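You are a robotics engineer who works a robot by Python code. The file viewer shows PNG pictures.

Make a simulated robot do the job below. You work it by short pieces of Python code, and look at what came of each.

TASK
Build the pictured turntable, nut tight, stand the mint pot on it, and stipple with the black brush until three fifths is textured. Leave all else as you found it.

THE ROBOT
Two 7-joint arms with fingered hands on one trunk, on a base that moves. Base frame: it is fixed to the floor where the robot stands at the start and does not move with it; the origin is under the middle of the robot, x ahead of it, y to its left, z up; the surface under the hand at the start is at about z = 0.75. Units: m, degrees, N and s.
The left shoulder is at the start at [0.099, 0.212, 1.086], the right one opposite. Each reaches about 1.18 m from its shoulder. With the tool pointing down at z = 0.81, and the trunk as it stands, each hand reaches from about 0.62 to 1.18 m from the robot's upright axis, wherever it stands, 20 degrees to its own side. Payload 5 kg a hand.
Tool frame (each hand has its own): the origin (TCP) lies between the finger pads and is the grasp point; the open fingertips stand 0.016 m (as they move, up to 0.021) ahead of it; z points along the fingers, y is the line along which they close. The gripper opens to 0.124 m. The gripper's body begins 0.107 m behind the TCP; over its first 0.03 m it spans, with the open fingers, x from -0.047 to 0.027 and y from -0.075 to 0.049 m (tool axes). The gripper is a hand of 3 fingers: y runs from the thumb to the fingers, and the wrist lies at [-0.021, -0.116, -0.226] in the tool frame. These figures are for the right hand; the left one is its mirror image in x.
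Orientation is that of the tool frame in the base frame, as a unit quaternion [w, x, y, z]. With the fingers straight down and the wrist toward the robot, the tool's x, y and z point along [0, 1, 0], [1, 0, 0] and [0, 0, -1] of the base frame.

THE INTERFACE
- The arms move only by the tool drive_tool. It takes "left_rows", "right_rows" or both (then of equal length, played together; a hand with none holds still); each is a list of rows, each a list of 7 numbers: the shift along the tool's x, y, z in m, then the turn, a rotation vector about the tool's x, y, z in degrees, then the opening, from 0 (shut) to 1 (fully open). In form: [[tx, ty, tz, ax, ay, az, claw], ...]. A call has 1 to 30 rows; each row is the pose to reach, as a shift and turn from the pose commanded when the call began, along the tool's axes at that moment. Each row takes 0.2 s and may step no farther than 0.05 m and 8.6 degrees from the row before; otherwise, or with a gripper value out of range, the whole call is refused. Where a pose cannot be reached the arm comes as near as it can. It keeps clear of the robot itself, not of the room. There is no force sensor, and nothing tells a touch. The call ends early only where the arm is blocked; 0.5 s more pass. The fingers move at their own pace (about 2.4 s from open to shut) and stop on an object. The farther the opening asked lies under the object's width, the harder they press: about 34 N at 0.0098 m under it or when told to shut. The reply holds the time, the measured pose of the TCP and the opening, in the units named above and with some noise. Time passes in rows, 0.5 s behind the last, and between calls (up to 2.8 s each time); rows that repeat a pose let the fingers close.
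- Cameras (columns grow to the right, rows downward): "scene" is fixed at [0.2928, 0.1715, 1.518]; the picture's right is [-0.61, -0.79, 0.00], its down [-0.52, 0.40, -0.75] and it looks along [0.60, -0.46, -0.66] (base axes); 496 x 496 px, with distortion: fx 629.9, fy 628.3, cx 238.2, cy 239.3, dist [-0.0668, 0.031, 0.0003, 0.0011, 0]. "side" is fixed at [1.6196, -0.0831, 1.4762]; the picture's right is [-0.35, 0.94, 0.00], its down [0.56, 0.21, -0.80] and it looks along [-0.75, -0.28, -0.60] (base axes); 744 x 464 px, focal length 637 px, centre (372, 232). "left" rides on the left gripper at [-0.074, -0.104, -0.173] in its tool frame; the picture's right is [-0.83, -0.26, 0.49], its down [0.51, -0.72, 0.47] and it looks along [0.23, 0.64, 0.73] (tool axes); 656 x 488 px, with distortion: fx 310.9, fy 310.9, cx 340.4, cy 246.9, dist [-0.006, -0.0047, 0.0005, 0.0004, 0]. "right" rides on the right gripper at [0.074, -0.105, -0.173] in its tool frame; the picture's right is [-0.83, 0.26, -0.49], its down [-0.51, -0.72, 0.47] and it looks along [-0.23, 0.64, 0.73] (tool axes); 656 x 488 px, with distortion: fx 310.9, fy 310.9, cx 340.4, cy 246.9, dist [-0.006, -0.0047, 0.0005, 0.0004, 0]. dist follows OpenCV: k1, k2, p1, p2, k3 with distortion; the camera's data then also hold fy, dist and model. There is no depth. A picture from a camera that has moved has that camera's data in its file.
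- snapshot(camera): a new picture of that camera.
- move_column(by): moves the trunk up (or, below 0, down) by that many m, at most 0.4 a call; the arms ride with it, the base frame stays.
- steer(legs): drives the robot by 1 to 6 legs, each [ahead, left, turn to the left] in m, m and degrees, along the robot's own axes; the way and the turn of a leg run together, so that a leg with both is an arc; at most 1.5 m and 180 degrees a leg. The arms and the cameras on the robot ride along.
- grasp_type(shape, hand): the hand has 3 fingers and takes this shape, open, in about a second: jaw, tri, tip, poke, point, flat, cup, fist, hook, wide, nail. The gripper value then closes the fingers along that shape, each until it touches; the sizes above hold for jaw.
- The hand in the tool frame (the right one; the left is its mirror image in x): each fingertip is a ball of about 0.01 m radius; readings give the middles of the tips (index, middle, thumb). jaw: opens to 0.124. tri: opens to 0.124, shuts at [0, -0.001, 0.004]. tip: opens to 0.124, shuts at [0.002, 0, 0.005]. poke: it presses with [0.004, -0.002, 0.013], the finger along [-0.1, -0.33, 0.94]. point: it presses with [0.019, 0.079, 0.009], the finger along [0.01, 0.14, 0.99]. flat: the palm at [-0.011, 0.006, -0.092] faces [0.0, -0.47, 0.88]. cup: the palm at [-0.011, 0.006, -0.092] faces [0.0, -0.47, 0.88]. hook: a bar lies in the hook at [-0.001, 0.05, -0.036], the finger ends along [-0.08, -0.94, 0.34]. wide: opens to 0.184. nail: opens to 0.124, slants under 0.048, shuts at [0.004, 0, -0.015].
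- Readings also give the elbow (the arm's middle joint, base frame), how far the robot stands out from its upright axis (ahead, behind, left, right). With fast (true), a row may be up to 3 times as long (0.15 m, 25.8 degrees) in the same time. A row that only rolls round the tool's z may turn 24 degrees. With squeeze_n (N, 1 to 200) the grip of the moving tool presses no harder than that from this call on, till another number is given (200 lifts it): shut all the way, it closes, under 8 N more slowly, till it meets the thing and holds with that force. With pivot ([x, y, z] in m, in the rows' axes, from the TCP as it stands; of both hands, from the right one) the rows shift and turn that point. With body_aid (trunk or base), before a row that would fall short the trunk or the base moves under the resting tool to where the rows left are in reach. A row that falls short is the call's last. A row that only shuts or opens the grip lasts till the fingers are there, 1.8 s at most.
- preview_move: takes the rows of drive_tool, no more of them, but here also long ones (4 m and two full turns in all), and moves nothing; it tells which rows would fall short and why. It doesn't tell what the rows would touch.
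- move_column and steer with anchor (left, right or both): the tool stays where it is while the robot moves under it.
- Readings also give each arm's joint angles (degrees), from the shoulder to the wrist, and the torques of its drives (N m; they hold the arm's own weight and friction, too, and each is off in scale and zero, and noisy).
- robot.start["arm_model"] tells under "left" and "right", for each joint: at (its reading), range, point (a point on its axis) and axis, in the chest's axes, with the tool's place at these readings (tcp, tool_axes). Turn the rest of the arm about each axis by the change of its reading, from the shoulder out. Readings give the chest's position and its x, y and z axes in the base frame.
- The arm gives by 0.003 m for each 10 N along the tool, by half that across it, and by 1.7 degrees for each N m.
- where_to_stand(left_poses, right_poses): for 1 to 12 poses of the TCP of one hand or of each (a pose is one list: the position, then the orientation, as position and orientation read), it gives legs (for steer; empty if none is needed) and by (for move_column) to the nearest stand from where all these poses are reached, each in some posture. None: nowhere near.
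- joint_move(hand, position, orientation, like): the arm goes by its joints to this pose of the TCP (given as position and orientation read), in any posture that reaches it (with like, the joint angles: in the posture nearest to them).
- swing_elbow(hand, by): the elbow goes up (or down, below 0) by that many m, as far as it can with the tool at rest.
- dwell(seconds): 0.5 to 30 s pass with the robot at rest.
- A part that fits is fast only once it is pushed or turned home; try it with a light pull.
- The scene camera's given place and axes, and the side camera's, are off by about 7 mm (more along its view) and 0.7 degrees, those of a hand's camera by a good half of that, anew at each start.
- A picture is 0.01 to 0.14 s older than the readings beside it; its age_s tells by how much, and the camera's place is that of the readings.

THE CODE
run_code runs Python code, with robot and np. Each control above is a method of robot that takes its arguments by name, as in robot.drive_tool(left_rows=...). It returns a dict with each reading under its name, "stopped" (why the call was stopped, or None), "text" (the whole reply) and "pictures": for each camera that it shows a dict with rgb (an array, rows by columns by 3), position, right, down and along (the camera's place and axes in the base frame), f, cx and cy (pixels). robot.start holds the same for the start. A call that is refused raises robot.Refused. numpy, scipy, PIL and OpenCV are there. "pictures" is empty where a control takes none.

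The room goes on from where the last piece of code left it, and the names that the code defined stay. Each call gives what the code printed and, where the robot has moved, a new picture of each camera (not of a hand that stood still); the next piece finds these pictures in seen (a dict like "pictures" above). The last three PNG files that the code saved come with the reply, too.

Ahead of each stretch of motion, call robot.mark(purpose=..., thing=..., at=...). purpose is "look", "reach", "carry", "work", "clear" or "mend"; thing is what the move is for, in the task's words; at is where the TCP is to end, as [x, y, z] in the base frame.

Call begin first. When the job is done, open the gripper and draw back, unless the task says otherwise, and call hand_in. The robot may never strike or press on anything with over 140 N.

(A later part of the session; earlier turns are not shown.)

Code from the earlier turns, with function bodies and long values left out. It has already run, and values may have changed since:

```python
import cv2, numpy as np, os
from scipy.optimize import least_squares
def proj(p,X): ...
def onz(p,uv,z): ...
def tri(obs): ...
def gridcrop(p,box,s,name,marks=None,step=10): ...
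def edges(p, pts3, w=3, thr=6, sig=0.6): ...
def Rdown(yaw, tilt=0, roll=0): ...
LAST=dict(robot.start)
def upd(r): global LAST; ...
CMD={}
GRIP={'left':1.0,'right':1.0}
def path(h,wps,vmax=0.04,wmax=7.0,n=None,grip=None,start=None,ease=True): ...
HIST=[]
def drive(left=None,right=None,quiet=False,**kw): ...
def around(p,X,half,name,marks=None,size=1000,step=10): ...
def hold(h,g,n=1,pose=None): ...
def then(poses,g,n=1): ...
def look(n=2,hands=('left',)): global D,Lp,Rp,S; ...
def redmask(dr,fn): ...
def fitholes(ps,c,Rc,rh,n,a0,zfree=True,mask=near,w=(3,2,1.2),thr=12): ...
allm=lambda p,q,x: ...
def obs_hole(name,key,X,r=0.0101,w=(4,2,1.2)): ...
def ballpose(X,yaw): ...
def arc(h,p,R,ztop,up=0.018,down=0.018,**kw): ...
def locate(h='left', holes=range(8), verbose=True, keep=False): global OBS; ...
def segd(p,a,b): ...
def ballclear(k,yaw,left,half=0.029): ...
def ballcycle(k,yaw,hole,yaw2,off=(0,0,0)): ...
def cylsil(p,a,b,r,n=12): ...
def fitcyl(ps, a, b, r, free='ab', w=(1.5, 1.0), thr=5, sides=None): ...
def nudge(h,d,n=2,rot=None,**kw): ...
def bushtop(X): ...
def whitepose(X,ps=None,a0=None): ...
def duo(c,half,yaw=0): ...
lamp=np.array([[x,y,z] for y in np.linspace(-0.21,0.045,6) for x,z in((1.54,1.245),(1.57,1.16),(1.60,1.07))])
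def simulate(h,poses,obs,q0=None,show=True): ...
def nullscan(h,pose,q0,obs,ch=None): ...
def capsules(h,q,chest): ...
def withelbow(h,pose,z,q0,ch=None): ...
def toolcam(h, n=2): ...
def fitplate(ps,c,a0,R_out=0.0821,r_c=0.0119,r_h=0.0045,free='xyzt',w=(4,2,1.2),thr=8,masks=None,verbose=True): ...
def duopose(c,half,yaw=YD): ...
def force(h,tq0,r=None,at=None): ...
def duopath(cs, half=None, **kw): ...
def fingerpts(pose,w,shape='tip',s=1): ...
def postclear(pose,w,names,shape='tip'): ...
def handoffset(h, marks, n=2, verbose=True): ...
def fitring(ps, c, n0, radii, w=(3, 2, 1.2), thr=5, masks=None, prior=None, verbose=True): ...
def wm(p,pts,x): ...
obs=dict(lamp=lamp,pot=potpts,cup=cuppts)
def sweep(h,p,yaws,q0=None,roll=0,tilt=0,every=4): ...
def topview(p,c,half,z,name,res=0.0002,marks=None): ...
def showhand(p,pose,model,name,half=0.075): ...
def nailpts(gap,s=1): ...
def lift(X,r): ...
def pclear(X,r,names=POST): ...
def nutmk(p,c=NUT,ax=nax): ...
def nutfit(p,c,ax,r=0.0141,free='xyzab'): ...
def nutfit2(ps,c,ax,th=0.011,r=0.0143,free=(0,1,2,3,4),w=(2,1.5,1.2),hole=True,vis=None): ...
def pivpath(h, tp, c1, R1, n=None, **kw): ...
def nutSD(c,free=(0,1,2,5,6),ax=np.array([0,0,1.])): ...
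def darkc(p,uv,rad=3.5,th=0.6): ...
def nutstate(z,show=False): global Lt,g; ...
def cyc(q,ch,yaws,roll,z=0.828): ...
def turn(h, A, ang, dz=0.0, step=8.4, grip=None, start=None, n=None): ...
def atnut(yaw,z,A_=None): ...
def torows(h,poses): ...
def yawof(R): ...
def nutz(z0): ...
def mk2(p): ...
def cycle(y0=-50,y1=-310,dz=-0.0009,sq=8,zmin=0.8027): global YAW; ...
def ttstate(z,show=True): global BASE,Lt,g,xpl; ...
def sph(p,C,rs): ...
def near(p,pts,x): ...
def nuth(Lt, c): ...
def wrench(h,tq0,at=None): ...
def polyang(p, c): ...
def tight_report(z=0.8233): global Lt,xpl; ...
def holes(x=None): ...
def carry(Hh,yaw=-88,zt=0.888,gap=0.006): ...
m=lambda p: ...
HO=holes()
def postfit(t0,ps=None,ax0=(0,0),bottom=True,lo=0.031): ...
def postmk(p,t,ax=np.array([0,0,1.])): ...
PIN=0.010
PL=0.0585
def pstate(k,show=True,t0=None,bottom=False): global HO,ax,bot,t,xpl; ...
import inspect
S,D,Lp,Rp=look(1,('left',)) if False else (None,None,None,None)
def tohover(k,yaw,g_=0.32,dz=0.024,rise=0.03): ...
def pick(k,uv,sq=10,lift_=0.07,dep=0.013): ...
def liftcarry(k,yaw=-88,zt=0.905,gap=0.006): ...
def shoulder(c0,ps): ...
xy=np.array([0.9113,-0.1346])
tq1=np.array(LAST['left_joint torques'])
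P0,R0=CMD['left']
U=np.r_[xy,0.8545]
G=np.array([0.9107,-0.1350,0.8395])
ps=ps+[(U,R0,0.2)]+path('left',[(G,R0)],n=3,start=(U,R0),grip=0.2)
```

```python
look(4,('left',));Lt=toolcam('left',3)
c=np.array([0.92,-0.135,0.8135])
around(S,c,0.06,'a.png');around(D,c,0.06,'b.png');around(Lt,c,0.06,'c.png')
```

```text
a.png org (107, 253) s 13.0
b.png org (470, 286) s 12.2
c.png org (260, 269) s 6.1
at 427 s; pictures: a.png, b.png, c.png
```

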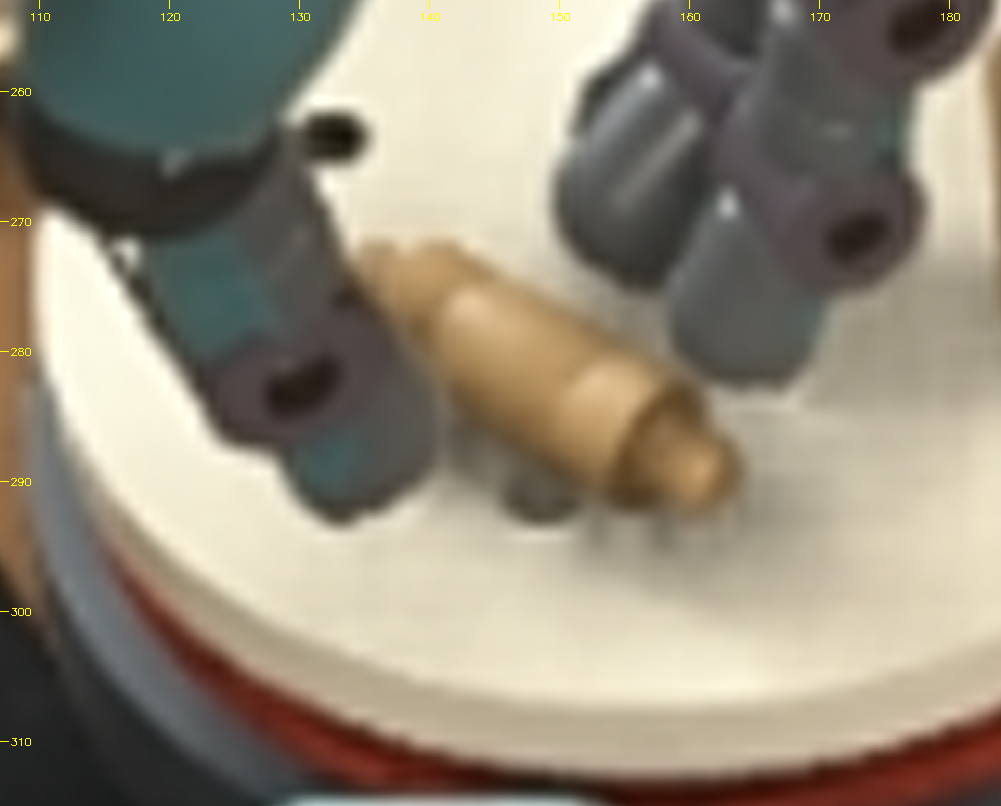

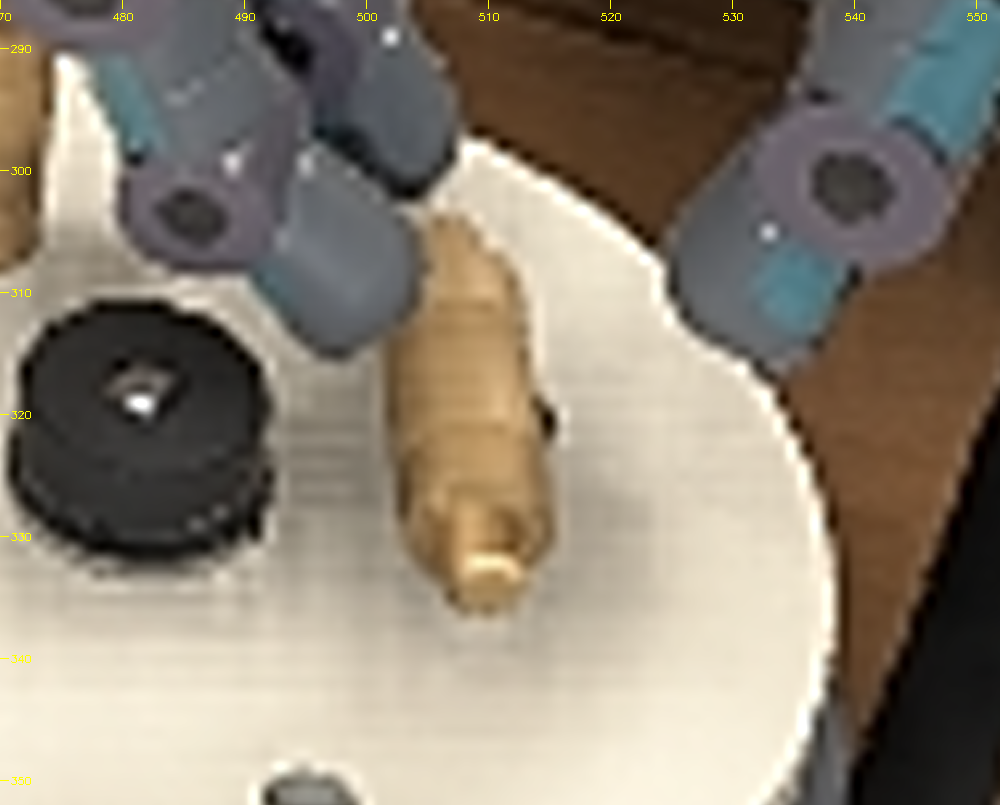

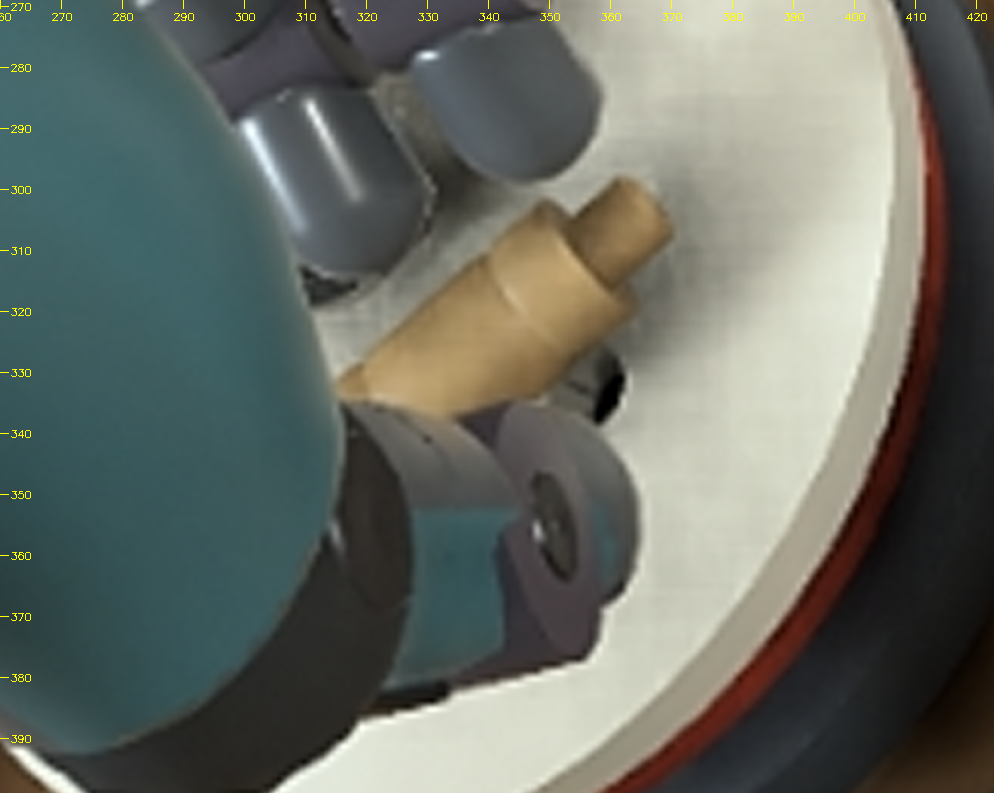

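```python
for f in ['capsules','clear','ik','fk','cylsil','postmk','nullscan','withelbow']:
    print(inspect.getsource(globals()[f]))
print(obs)
e1=tri([(S,(160.8,289.0)),(Lt,(366.0,302.5))]);e2=onz(D,np.array((509.7,333.8)),0.8136);print(e1,e2,onz(S,np.array((160.8,289.0)),0.8136))
```

```text
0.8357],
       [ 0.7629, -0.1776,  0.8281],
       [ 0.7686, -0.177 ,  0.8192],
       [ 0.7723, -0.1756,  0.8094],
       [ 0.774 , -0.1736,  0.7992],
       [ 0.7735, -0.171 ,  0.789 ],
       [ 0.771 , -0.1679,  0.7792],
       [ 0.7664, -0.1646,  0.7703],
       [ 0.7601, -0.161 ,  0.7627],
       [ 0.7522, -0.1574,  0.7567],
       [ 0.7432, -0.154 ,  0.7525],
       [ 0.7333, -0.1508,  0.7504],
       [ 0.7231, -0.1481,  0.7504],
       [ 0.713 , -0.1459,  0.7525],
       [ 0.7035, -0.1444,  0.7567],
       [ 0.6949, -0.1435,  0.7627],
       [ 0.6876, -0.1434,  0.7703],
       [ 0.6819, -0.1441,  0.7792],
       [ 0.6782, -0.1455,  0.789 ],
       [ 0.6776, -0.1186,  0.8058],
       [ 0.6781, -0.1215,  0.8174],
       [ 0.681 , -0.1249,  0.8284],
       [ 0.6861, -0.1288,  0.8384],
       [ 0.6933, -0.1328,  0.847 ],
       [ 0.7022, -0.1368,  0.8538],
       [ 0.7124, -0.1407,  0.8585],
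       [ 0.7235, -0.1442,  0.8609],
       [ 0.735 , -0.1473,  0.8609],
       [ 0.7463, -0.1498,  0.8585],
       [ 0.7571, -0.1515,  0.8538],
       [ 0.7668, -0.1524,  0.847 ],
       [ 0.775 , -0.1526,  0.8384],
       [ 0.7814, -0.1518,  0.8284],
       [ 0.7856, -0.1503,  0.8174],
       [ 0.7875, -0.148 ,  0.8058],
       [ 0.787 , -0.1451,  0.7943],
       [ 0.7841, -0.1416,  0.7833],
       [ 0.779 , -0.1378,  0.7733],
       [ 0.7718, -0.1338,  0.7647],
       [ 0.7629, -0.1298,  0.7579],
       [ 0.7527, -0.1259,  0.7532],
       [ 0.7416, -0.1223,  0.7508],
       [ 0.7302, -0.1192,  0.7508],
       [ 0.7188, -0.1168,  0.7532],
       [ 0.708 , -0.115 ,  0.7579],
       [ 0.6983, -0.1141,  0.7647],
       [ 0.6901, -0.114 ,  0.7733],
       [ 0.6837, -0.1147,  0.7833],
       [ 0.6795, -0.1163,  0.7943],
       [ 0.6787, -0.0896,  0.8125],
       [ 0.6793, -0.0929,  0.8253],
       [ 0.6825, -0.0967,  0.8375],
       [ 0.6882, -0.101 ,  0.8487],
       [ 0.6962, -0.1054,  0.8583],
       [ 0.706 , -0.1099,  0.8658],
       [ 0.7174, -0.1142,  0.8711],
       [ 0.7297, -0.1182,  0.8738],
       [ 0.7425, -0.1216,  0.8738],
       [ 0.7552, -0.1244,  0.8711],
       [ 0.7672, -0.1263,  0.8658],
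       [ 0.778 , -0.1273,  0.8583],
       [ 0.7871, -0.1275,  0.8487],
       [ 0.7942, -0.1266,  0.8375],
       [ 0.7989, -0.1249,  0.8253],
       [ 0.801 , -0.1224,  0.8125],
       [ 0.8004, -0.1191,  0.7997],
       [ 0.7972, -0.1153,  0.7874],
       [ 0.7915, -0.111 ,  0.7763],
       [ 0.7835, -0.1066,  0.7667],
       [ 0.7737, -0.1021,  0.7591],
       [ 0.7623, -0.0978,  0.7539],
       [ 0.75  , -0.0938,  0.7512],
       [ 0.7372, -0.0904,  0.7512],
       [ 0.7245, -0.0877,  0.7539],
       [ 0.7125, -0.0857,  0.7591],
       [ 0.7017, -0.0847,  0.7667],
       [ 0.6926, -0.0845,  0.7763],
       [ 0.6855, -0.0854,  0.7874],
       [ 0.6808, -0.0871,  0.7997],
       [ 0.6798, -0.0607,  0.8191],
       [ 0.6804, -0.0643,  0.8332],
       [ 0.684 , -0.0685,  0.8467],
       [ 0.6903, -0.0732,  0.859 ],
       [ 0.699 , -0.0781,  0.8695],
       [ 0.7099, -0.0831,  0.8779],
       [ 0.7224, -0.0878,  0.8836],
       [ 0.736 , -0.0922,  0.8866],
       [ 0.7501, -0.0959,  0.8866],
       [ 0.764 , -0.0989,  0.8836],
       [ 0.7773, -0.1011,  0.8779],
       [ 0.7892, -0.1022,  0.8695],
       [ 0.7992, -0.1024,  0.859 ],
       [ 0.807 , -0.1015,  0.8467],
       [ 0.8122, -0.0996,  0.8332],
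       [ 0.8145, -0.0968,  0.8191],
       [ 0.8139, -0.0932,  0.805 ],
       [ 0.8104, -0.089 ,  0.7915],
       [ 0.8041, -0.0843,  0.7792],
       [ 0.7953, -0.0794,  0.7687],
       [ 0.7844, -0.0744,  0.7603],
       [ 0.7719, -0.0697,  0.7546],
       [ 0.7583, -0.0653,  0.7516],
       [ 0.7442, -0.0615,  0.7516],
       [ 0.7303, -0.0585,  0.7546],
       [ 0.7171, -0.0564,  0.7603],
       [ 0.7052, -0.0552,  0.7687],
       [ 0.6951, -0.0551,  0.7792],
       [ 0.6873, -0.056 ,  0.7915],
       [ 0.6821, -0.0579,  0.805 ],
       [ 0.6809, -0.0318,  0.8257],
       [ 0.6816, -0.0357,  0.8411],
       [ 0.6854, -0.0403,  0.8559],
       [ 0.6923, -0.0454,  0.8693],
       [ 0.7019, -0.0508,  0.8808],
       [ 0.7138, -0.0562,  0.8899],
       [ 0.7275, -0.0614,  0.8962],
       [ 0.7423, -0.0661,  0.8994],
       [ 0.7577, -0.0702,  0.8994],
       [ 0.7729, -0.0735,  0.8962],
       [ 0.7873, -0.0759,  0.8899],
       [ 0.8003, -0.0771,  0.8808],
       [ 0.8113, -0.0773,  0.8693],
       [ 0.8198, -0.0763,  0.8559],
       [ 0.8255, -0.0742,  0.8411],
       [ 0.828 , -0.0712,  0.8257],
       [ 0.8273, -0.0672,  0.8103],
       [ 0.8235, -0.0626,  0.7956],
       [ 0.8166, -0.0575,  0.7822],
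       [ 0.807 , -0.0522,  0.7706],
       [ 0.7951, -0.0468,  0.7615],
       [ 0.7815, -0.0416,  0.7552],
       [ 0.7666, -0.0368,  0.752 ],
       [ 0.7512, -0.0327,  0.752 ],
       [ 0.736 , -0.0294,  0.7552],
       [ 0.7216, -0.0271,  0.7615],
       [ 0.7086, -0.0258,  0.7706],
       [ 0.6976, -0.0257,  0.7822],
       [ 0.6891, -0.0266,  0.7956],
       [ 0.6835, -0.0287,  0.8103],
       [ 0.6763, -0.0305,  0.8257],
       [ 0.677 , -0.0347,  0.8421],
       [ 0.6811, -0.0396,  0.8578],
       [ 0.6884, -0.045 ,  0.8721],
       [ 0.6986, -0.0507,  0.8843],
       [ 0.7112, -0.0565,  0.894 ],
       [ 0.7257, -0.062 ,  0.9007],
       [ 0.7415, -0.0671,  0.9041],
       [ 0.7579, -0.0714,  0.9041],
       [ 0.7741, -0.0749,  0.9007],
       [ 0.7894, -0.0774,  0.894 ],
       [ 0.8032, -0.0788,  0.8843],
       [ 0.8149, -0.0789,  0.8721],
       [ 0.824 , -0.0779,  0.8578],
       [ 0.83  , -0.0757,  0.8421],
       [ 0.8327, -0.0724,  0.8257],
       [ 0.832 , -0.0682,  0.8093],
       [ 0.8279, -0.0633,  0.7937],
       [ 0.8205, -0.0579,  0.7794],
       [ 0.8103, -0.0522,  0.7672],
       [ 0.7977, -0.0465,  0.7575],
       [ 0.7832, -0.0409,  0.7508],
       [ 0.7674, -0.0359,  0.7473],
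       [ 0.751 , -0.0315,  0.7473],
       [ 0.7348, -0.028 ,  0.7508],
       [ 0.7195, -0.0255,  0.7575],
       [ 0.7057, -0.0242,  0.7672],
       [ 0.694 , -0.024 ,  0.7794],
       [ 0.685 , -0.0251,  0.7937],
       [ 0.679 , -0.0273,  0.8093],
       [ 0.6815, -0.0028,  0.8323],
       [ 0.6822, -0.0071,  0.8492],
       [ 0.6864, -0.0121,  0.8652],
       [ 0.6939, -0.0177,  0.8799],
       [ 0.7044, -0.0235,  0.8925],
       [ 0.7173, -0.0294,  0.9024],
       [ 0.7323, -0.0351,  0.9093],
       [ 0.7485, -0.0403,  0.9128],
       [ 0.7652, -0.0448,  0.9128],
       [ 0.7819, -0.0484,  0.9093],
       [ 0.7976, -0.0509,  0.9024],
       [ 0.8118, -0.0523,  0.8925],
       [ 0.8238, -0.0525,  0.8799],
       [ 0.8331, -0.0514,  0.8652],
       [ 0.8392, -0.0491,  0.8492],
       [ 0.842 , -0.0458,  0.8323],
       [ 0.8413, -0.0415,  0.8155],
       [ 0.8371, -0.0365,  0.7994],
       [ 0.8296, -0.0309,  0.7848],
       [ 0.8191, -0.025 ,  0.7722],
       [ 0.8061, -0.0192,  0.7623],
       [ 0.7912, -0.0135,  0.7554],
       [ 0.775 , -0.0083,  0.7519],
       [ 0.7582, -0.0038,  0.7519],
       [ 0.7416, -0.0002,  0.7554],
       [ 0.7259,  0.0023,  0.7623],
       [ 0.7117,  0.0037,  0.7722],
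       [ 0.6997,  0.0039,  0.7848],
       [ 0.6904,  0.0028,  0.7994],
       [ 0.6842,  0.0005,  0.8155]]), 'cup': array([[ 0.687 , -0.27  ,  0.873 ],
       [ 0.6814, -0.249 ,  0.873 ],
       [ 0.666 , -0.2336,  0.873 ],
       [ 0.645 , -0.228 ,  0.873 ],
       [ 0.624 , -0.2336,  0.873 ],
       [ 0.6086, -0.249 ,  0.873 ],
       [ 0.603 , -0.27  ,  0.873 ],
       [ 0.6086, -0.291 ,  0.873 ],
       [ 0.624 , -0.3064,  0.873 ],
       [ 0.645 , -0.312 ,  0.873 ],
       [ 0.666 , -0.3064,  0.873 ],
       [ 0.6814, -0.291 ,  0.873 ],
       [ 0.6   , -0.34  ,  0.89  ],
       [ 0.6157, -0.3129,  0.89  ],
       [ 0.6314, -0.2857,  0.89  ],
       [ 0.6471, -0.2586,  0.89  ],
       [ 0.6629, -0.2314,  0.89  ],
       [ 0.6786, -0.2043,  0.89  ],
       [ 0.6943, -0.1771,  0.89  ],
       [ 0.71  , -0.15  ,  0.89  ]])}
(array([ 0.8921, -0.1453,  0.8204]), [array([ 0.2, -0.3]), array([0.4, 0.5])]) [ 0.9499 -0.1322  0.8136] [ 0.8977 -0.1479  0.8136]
at 427 s; pictures: none, as the robot has not moved
```

```python
def lypost(x):
    c=x[:3];a=np.array([np.cos(x[3])*np.cos(x[4]),np.sin(x[3])*np.cos(x[4]),np.sin(x[4])]);return c,a
def lymk(p,c,a):
    e1=np.cross(a,[0,0,1.]) if abs(a[2])<0.9 else np.cross(a,[1.,0,0]);e1/=np.linalg.norm(e1);e2=np.cross(a,e1);th=np.linspace(0,2*np.pi,20,endpoint=False)[:,None];r=np.cos(th)*e1+np.sin(th)*e2
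    return proj(p,np.vstack([c+s*a*d+rr*r for s in(-1,1) for d,rr in((PL/2,0.0045),(PL/2-PIN,0.0087))]))
x=np.array([0.9235,-0.1395,0.8136,np.radians(16),0.0]);c,a=lypost(x)
around(S,c,0.05,'a.png',lymk(S,c,a));around(D,c,0.05,'b.png',lymk(D,c,a));around(Lt,c,0.05,'c.png',lymk(Lt,c,a))
```

```text
a.png org (115, 256) s 15.7
b.png org (473, 292) s 14.6
c.png org (269, 277) s 7.5
at 427 s; pictures: a.png, b.png, c.png
```

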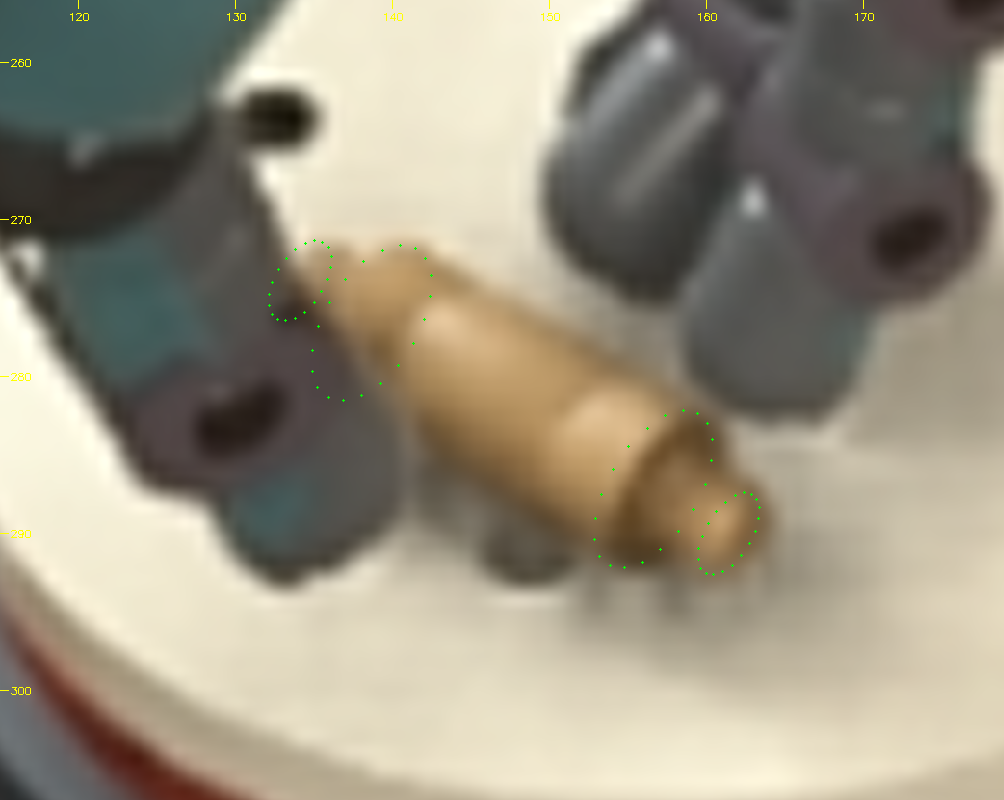

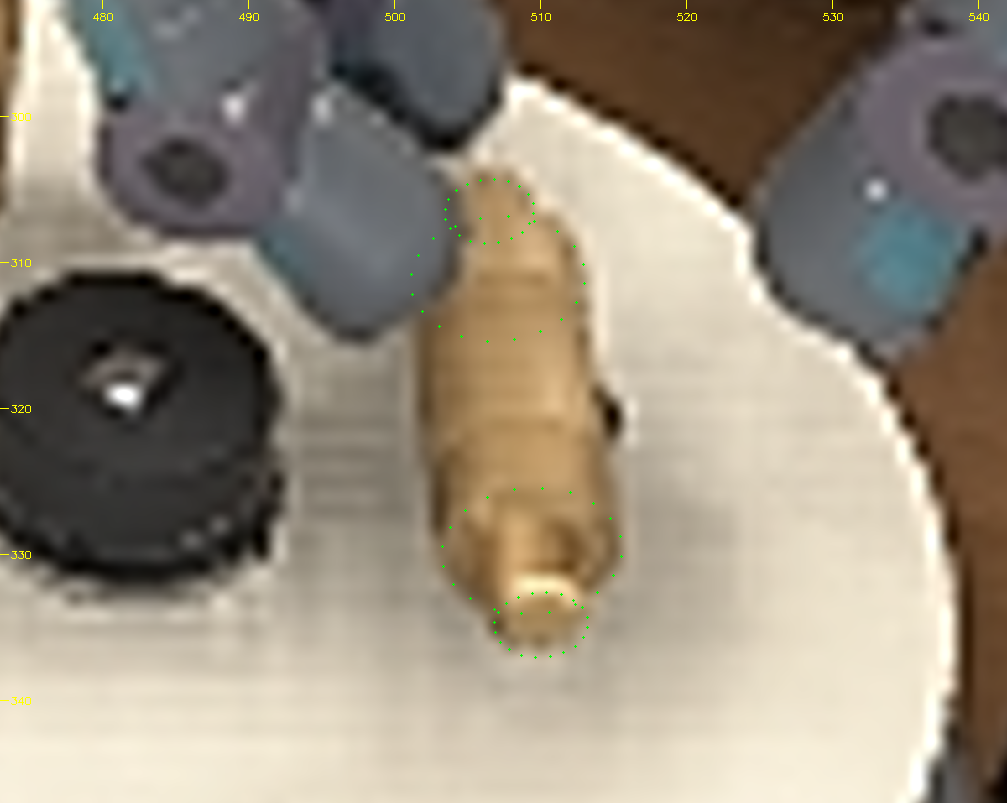

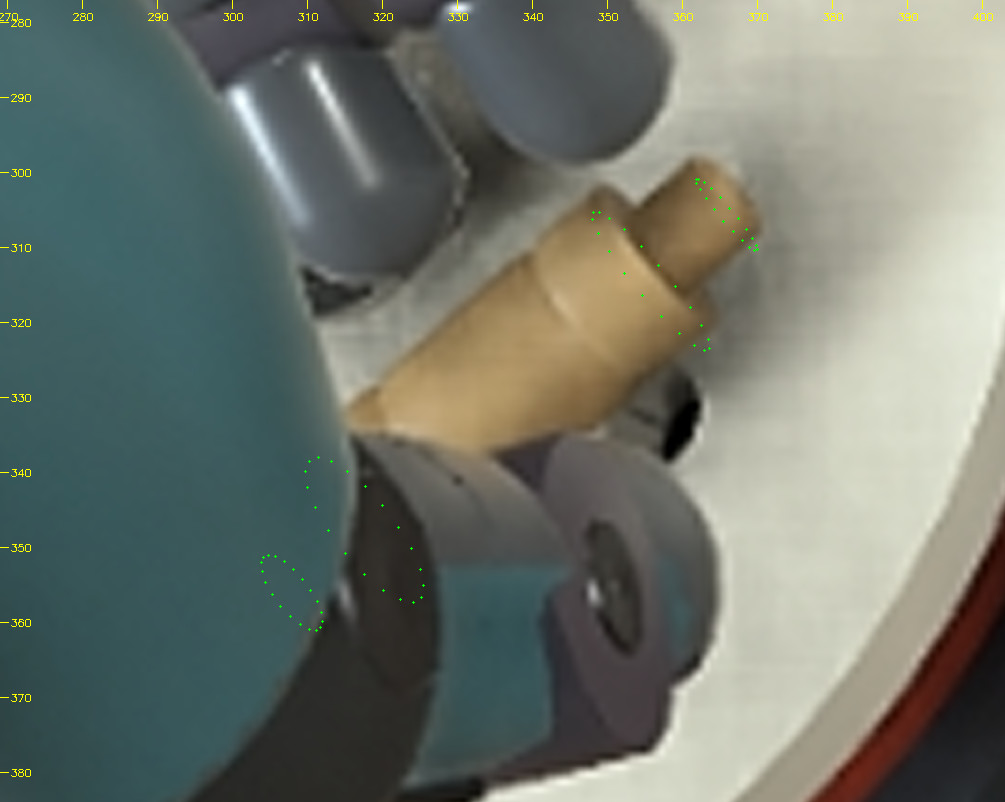

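```python
for h,c_,r in HIST:
    if h=='left' and r['left_fingertips'][0][2]<-0.006: print(c_[0].round(4),r['left_position'],r.get('left_opening'),r['left_fingertips'])
print([k for k in LAST if k.startswith('left')])
gx,gy=np.meshgrid(np.arange(0.56,1.6,0.02),np.arange(-0.5,-0.055,0.02));table=np.c_[gx.ravel(),gy.ravel(),np.full(gx.size,0.755)]
st=(np.array([0.909,-0.144,0.88]),Rdown(-78))
q_st=simulate('left',path('left',[st]),dict(pot=obs['pot']))
for k in (0,1):
  for yaw in (-60,-45,-30,-15,0):
    R=Rdown(yaw,0,-90);T=HO[k]+(0,0,0.036)+R[:,2]*0.008
    print(k,yaw,R[:,2].round(2),end=' ')
    simulate('left',path('left',[(T+(0,0,0.04),R),(T,R)],start=st),dict(pot=obs['pot'],table=table,lamp=lamp),q0=q_st)
print(robot.start['arm_model']['left'] if False else [j['range'] for j in robot.start['arm_model']['left']['joints']] if 'joints' in robot.start['arm_model']['left'] else robot.start['arm_model']['left'].keys())
```

```text
8512] [1.0983, -0.4085, 0.8533] None [[-0.0085, 0.1012, -0.0186], [0.015, 0.1011, -0.0175], [-0.0008, -0.1034, -0.0187]]
[ 1.2457 -0.1732  0.7978] [1.2457, -0.1758, 0.7997] None [[-0.0032, 0.0312, -0.0145], [0.0124, -0.0041, -0.0574], [-0.0021, -0.0321, -0.0165]]
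[ 1.2457 -0.1691  0.7549] [1.2455, -0.1718, 0.7551] None [[-0.0032, 0.0312, -0.0145], [0.0122, -0.0039, -0.056], [-0.0021, -0.0321, -0.0165]]
[ 1.2457 -0.1691  0.7549] [1.2459, -0.1722, 0.7546] None [[-0.0054, 0.023, -0.0152], [0.0129, -0.004, -0.0633], [-0.0031, -0.025, -0.0164]]
[ 1.2457 -0.1691  0.7789] [1.2449, -0.1715, 0.7797] None [[-0.0051, 0.02, -0.0158], [0.0136, -0.0031, -0.0689], [-0.0025, -0.0245, -0.0163]]
[ 0.9607 -0.1942  0.8235] [0.9619, -0.1953, 0.8233] None [[-0.0051, 0.02, -0.0158], [0.0136, -0.0031, -0.0689], [-0.0025, -0.0239, -0.0178]]
[ 0.9583 -0.1938  0.8205] [0.959, -0.1956, 0.8214] None [[-0.0051, 0.02, -0.0158], [0.0136, -0.0031, -0.0689], [-0.0025, -0.0239, -0.0178]]
[ 0.959  -0.193   0.8095] [0.9595, -0.1952, 0.8111] None [[-0.0051, 0.02, -0.0158], [0.0136, -0.0031, -0.0689], [-0.0025, -0.0239, -0.0178]]
[ 0.959  -0.193   0.8015] [0.9597, -0.1956, 0.8026] None [[-0.0036, 0.0298, -0.0138], [0.013, -0.0039, -0.057], [-0.0026, -0.031, -0.0162]]
[ 1.281  -0.3322  0.8235] [1.2816, -0.336, 0.8252] None [[-0.0036, 0.0298, -0.0138], [0.013, -0.0039, -0.057], [-0.0026, -0.031, -0.0162]]
[ 1.2803 -0.33    0.7615] [1.2795, -0.3332, 0.7622] None [[-0.0036, 0.0298, -0.0138], [0.013, -0.0039, -0.057], [-0.0026, -0.031, -0.0162]]
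[ 1.2817 -0.3296  0.7471] [1.2813, -0.3326, 0.7493] None [[-0.0053, 0.0203, -0.0138], [0.0129, -0.0048, -0.0619], [-0.0034, -0.025, -0.0167]]
[ 1.2817 -0.3296  0.8291] [1.2821, -0.3333, 0.8298] None [[-0.0048, 0.0217, -0.0147], [0.0132, -0.004, -0.068], [-0.0033, -0.024, -0.0174]]
[ 0.9569 -0.1936  0.8285] [0.9585, -0.1974, 0.8288] None [[-0.0048, 0.0217, -0.0147], [0.0132, -0.004, -0.068], [-0.0033, -0.024, -0.0174]]
[ 0.9642 -0.1901  0.8285] [0.9631, -0.1926, 0.8282] None [[-0.0048, 0.0217, -0.0147], [0.0132, -0.004, -0.068], [-0.0033, -0.024, -0.0174]]
[ 0.9653 -0.1929  0.8223] [0.966, -0.1968, 0.8237] None [[-0.0048, 0.0217, -0.0147], [0.0132, -0.004, -0.068], [-0.0033, -0.024, -0.0174]]
[ 0.965  -0.1922  0.8165] [0.9655, -0.1941, 0.817] None [[-0.0047, 0.0209, -0.0151], [0.0139, -0.0034, -0.0684], [-0.0048, -0.0254, -0.0159]]
[ 0.9652 -0.1925  0.8135] [0.9658, -0.1965, 0.8146] None [[-0.0047, 0.0209, -0.0151], [0.0139, -0.0034, -0.0684], [-0.0033, -0.0251, -0.0162]]
[ 0.9652 -0.1925  0.811 ] [0.966, -0.1955, 0.8138] None [[-0.0047, 0.0209, -0.0151], [0.0139, -0.0034, -0.0684], [-0.0033, -0.0251, -0.0162]]
[ 0.9623 -0.2     0.811 ] [0.9609, -0.2034, 0.8134] None [[-0.0047, 0.0209, -0.0151], [0.0139, -0.0034, -0.0684], [-0.0032, -0.0242, -0.017]]
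[ 0.9623 -0.2     0.811 ] [0.9621, -0.2021, 0.81] None [[-0.0029, 0.035, -0.0132], [0.0134, -0.0033, -0.0584], [-0.0035, -0.0348, -0.0153]]
[ 0.9601 -0.1942  0.8085] [0.9595, -0.1942, 0.8093] None [[-0.0036, 0.034, -0.0144], [0.0134, -0.0039, -0.0568], [-0.0026, -0.0338, -0.0164]]
[ 0.954  -0.1931  0.807 ] [0.954, -0.1923, 0.807] None [[-0.0047, 0.0205, -0.0138], [0.013, -0.0024, -0.0709], [-0.0028, -0.0234, -0.0167]]
[ 0.9597 -0.1936  0.807 ] [0.959, -0.193, 0.8058] None [[-0.0037, 0.0315, -0.0142], [0.0131, -0.0036, -0.0573], [-0.003, -0.0335, -0.0156]]
[ 0.9535 -0.1936  0.8061] [0.9544, -0.1932, 0.8047] None [[-0.0051, 0.0214, -0.0146], [0.013, -0.003, -0.071], [-0.0027, -0.0233, -0.0165]]
[ 0.9597 -0.1936  0.8061] [0.9592, -0.1928, 0.8067] None [[-0.0027, 0.0316, -0.015], [0.0128, -0.0037, -0.0572], [-0.0028, -0.0336, -0.0156]]
[ 0.9535 -0.1936  0.8052] [0.9519, -0.1942, 0.8047] None [[-0.0046, 0.0223, -0.0148], [0.013, -0.0034, -0.071], [-0.0027, -0.023, -0.0171]]
[ 0.9597 -0.1936  0.8052] [0.9597, -0.1937, 0.8054] None [[-0.0039, 0.0319, -0.0145], [0.0128, -0.0054, -0.0569], [-0.0033, -0.0329, -0.017]]
[ 0.9535 -0.1936  0.8043] [0.9518, -0.194, 0.8034] None [[-0.0051, 0.0214, -0.0136], [0.0131, -0.0026, -0.0708], [-0.0024, -0.0241, -0.0163]]
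[ 0.9597 -0.1936  0.8043] [0.96, -0.1937, 0.8048] None [[-0.0032, 0.0333, -0.0145], [0.0128, -0.0045, -0.0565], [-0.0018, -0.0331, -0.0177]]
[ 0.9535 -0.1936  0.8034] [0.9534, -0.1938, 0.8038] None [[-0.0055, 0.0212, -0.014], [0.0129, -0.003, -0.0709], [-0.0027, -0.0235, -0.0176]]
[ 0.9597 -0.1936  0.8034] [0.9589, -0.1946, 0.8033] None [[-0.0034, 0.0316, -0.0139], [0.0129, -0.0044, -0.0578], [-0.002, -0.034, -0.0156]]
[ 0.9535 -0.1936  0.8027] [0.9523, -0.1948, 0.8044] None [[-0.0061, 0.0137, -0.0163], [0.0132, -0.003, -0.071], [-0.0051, -0.0174, -0.0168]]
[ 0.9597 -0.1936  0.8027] [0.9586, -0.1934, 0.8027] None [[-0.0042, 0.0328, -0.0152], [0.0129, -0.0038, -0.0572], [-0.0033, -0.0333, -0.0161]]
[ 0.9535 -0.1936  0.8027] [0.9529, -0.192, 0.8027] None [[-0.0071, 0.0036, -0.0152], [0.0123, -0.003, -0.0706], [-0.0032, -0.0129, -0.0183]]
[ 0.9581 -0.1508  0.853 ] [0.9576, -0.1512, 0.8528] None [[-0.0071, 0.0036, -0.0152], [0.0123, -0.003, -0.0706], [-0.0032, -0.0129, -0.0183]]
[ 0.9481 -0.1745  0.8088] [0.9471, -0.1751, 0.8092] None [[-0.0033, 0.0323, -0.015], [0.0133, -0.0041, -0.0567], [-0.0035, -0.0322, -0.016]]
[ 0.9481 -0.1745  0.8088] [0.9493, -0.1743, 0.8083] None [[-0.0063, 0.02, -0.0155], [0.0128, -0.0049, -0.0641], [-0.004, -0.0225, -0.0169]]
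[ 0.9481 -0.1745  0.8008] [0.95, -0.1741, 0.8079] None [[-0.0068, 0.0203, -0.0147], [0.0127, -0.003, -0.0708], [-0.0036, -0.0234, -0.0163]]
[ 0.9483 -0.1757  0.8008] [0.9485, -0.1755, 0.8065] None [[-0.0083, 0.0193, -0.0164], [0.0127, -0.003, -0.0708], [-0.0035, -0.0236, -0.0177]]
[ 0.948  -0.1772  0.8008] [0.9474, -0.178, 0.8064] None [[-0.0048, 0.0191, -0.0154], [0.0127, -0.003, -0.0708], [-0.006, -0.0235, -0.0163]]
[ 0.9475 -0.1783  0.8008] [0.9495, -0.1797, 0.8049] None [[-0.0048, 0.0191, -0.0154], [0.0127, -0.003, -0.0708], [-0.0033, -0.024, -0.0167]]
[ 0.9439 -0.1747  0.847 ] [0.9446, -0.1755, 0.8473] None [[-0.0011, 0.0355, -0.0115], [0.0131, -0.0043, -0.0567], [-0.0025, -0.037, -0.0129]]
['left_position', 'left_orientation', 'left_width', 'left_shape', 'left_fingertips', 'left_joint angles', 'left_joint torques', 'left_elbow', "left joints allow a turn about the tool's z of"]
left q [  49.   28.  -44.  128.    8. -106.   60.] err 0.0001 elbow [1.25 0.17 0.9 ] xmax 1.28 {'pot': 0.063}
0 -60 [-0.87 -0.5  -0.  ] left q [  6.  30. -14. 113.  27.   3.  86.] err 0.0002 elbow [1.27 0.47 0.87] xmax 1.33 {'pot': 0.069, 'table': 0.038, 'lamp': 0.308}
0 -45 [-0.71 -0.71 -0.  ] left q [  1.  10.  -5. 116.  -7.  -3. 104.] err 0.0002 elbow [1.12 0.53 0.83] xmax 1.32 {'pot': 0.069, 'table': 0.041, 'lamp': 0.31}
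0 -30 [-0.5  -0.87 -0.  ] left q [ -1. -10.   1. 117. -48.  -3. 129.] err 0.0000 elbow [0.96 0.54 0.84] xmax 1.30 {'pot': 0.069, 'table': 0.044, 'lamp': 0.312}
0 -15 [-0.26 -0.97 -0.  ] left q [  1.  -5. -11. 116. -90. -30. 170.] err 0.0051 elbow [0.99 0.53 0.83] xmax 1.29 {'pot': 0.069, 'table': 0.048, 'lamp': 0.313}
0 0 [ 0. -1. -0.] left q [  3.  -5. -17. 111. -95. -51. 170.] err 0.0331 elbow [0.99 0.51 0.82] xmax 1.28 {'pot': 0.035, 'table': 0.038, 'lamp': 0.314}
1 -60 [-0.87 -0.5  -0.  ] left q [  6.  22. -16. 115.  13.  -1.  91.] err 0.0002 elbow [1.21 0.49 0.84] xmax 1.30 {'pot': 0.045, 'table': 0.039, 'lamp': 0.314}
1 -45 [-0.71 -0.71 -0.  ] left q [  0.   3.  -9. 117. -23.  -4. 112.] err 0.0000 elbow [1.06 0.54 0.83] xmax 1.29 {'pot': 0.043, 'table': 0.043, 'lamp': 0.315}
1 -30 [-0.5  -0.87 -0.  ] left q [ -2.  -7. -10. 116. -91. -13. 170.] err 0.0002 elbow [0.98 0.55 0.84] xmax 1.28 {'pot': 0.043, 'table': 0.046, 'lamp': 0.315}
1 -15 [-0.26 -0.97 -0.  ] left q [ -0.  -6. -18. 113. -95. -37. 170.] err 0.0275 elbow [0.98 0.54 0.83] xmax 1.27 {'pot': 0.035, 'table': 0.041, 'lamp': 0.316}
1 0 [ 0. -1. -0.] left q [  8.   1. -30. 108. -93. -68. 170.] err 0.0344 elbow [1.03 0.48 0.81] xmax 1.26 {'pot': 0.017, 'table': 0.04, 'lamp': 0.316}
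dict_keys(['at', 'range', 'point', 'axis', 'slides', 'tcp', 'tool_axes'])
at 427 s; pictures: none, as the robot has not moved
```

```python
def lyfit(x0,ps,free=(0,1,3),ww_=(2.0,1.4,1.0)):
    x=np.array(x0,float);free=list(free)
    def curves(x,p):
        c,a=lypost(x);L=list(cylsil(p,c-a*0.018,c+a*0.018,0.0085,16))
        for s in(-1,1):
            L+=list(cylsil(p,c+s*a*0.023,c+s*a*0.028,0.0046,4))
            v=p['position']-c;u=np.cross(a,v);u/=np.linalg.norm(u);w=np.cross(u,a);sg=-np.sign(s*(a@v))*np.sign(w@v);th=np.linspace(-1.1,1.1,9)[:,None]
            L.append(c+s*a*PL/2+0.0043*(np.cos(th)*w*sg+np.sin(th)*u))
        return L
    for ww in ww_:
        E=[[edges(p,c,ww,5) for c in curves(x,p)] for p in ps]
        def f(y):
            z=x.copy();z[free]=y;return np.concatenate([((proj(p,c)-e)*n).sum(1)[ok] for p,Ep in zip(ps,E) for c,(e,n,ok) in zip(curves(z,p),Ep)])
        s=least_squares(f,x[free],loss='cauchy',f_scale=0.3,x_scale=np.array([1e-3]*3+[0.02]*2)[free]);x[free]=s.x
    return x,(len(s.fun),round(float(np.median(np.abs(s.fun))),2))
xl,info=lyfit([0.923,-0.140,0.8136,np.radians(15.5),0],[S,D]);c,a=lypost(xl);print(c,np.degrees(xl[3]),info)
gn=np.array([-0.004,-0.001,0.0]);Rg=Rdown(-79);Gp=np.r_[(c-0.0145*a)[:2],0.8045]-Rg@gn;print(Gp)
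P0,R0=CMD['left']
robot.mark(purpose="mend",thing="wooden post",at=list(map(float,Gp)))
drive(left=path('left',[(P0+(0,0,0.03),R0),(np.r_[Gp[:2],0.885],Rg)],vmax=0.025))
upd(robot.grasp_type(shape='nail',hand='left'));GRIP['left']=1.0
drive(left=hold('left',0.22,1)+path('left',[(np.r_[Gp[:2],0.858],Rg)],vmax=0.02,grip=0.22))
print(LAST['left_fingertips'])
look(3,());Lt=toolcam('left',2)
around(S,Gp+(0,-0.01,0.04),0.07,'a.png');around(D,Gp+(0,-0.01,0.04),0.07,'b.png');around(Lt,c,0.06,'c.png',lymk(Lt,c,a))
```

```text
[ 0.9221 -0.1405  0.8136] 14.71917598070103 (76, 0.26)
[ 0.9122 -0.1444  0.8045]
left: cmd [ 0.9122 -0.1444  0.885 ] meas-cmd mm [-1.8 -2.4 -0.7] rot [0.1 0.1 0. ] w 0.0247 elbow [1.25 0.17 0.91]
left: cmd [ 0.9122 -0.1444  0.858 ] meas-cmd mm [ 0.3 -0.9  0.8] rot [0.2 0.  0. ] w 0.0286 elbow [1.26 0.18 0.91]
[[-0.0039, 0.0238, -0.0141], [0.0133, -0.0049, -0.0568], [-0.003, -0.0247, -0.0164]]
a.png org (112, 231) s 11.0
b.png org (453, 258) s 10.4
c.png org (275, 282) s 6.5
at 433 s; pictures: scene, left, side, a.png, b.png, c.png
```

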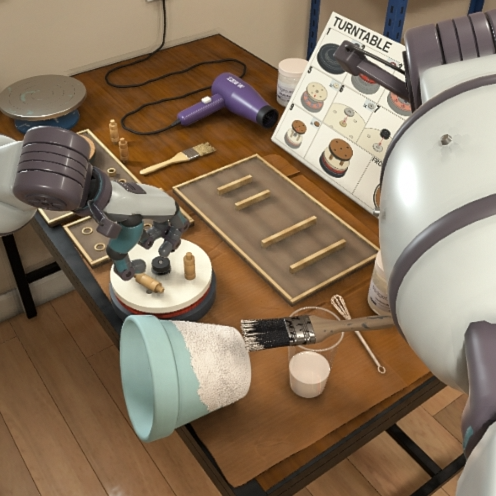

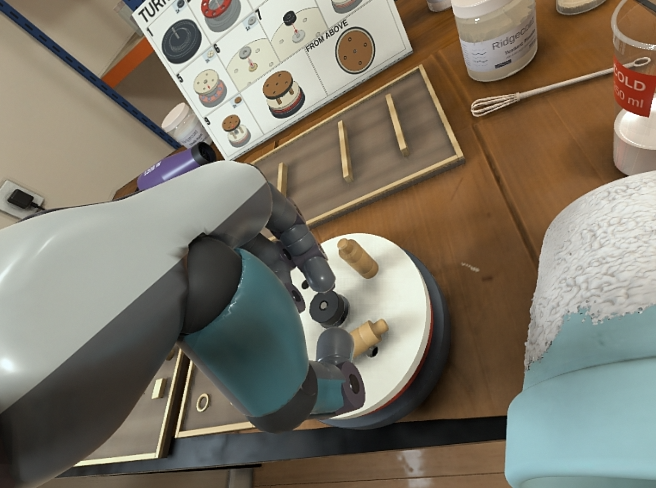

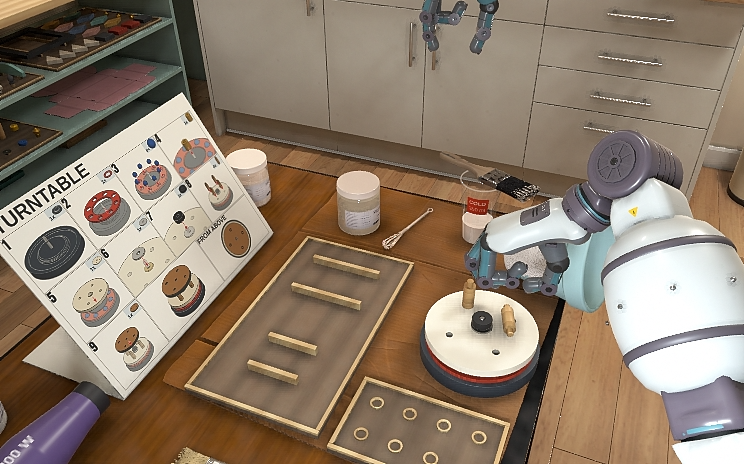

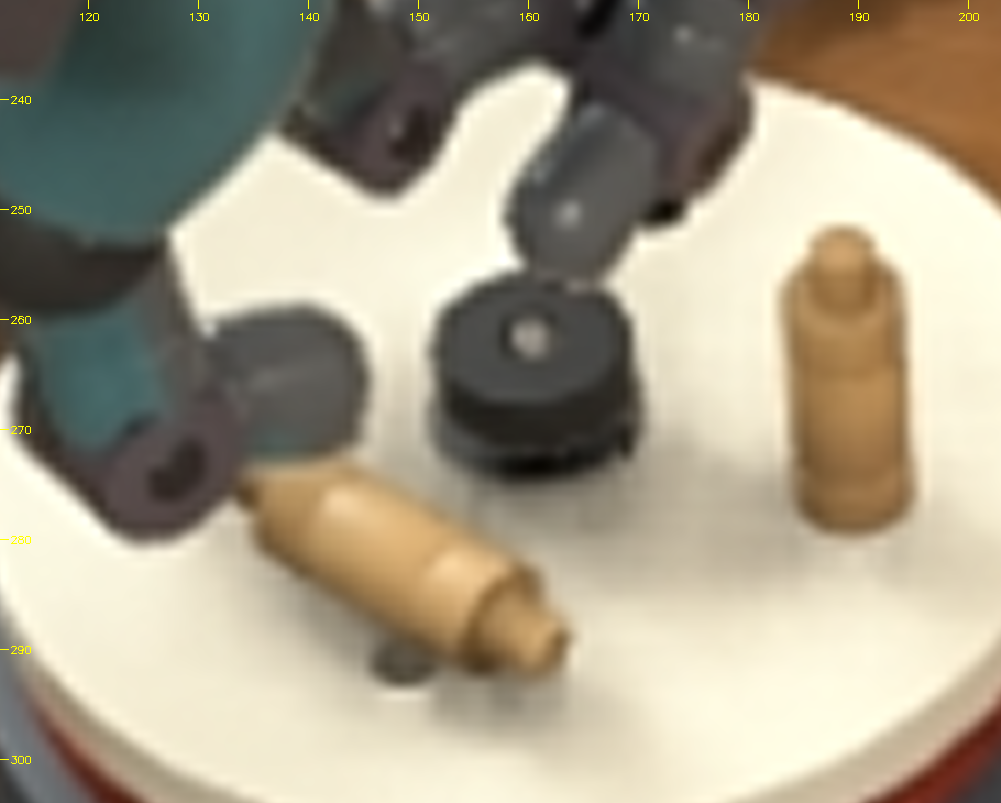

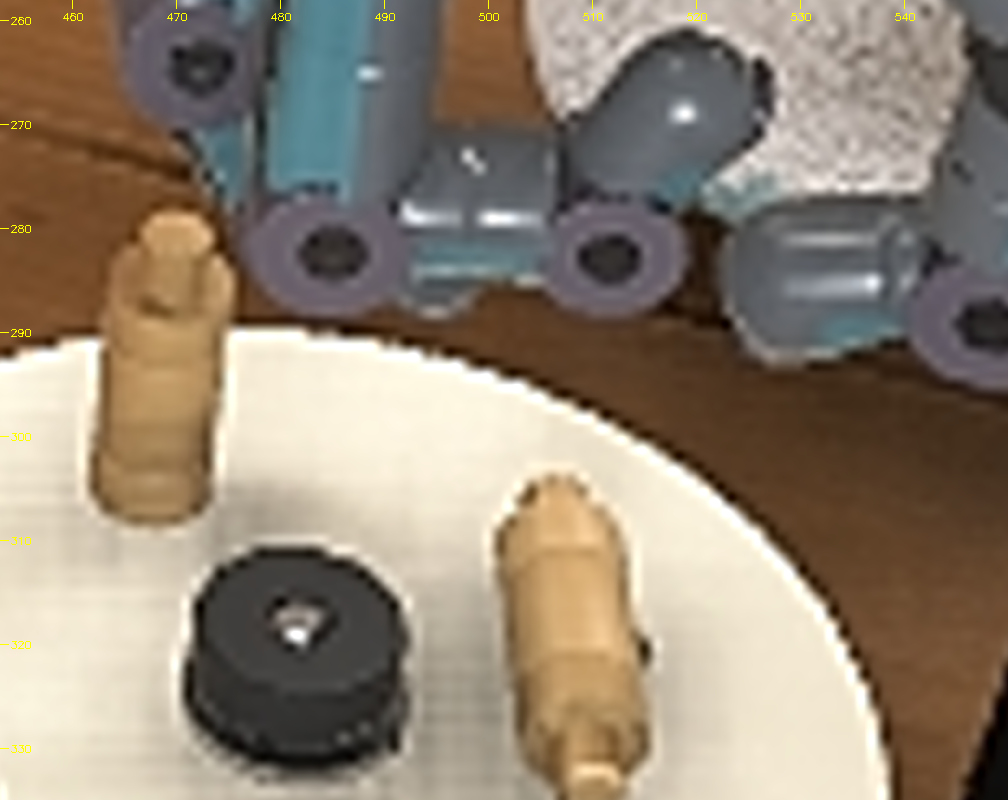

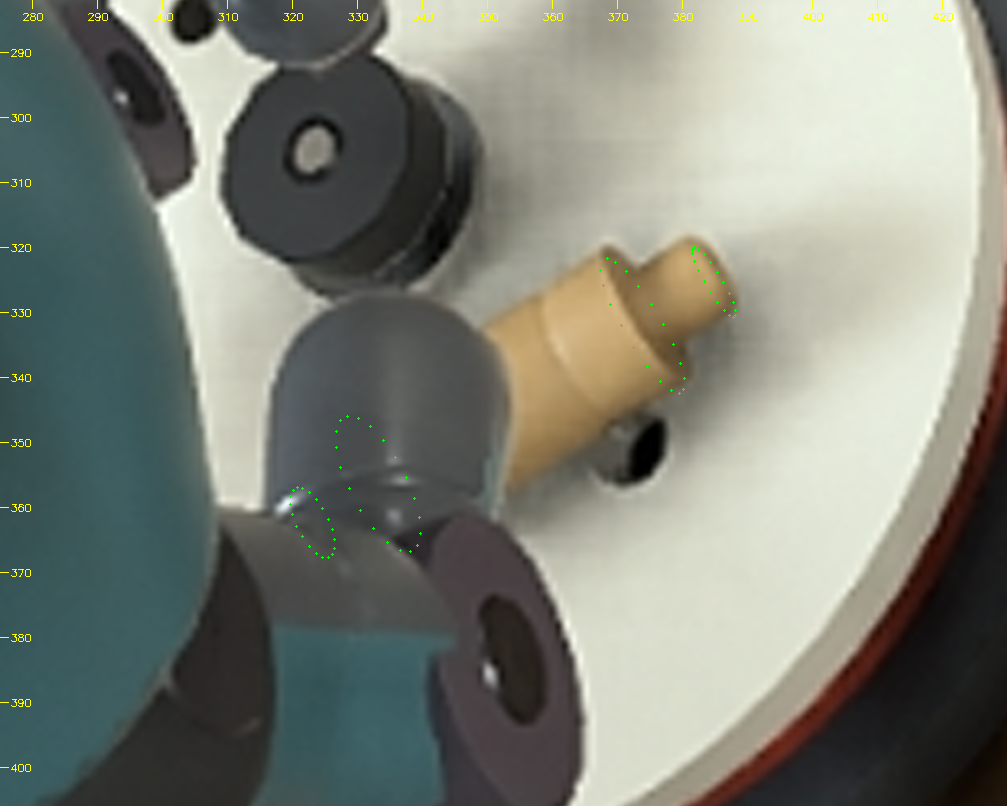

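```python
gridcrop(Lt,(230,170,410,330),5.5,'a.png',None,10)
gridcrop(S,(140,200,200,265),14,'b.png',None,10)
gridcrop(D,(455,235,525,295),14,'c.png',None,10)
```

```text
at 433 s; pictures: a.png, b.png, c.png
```

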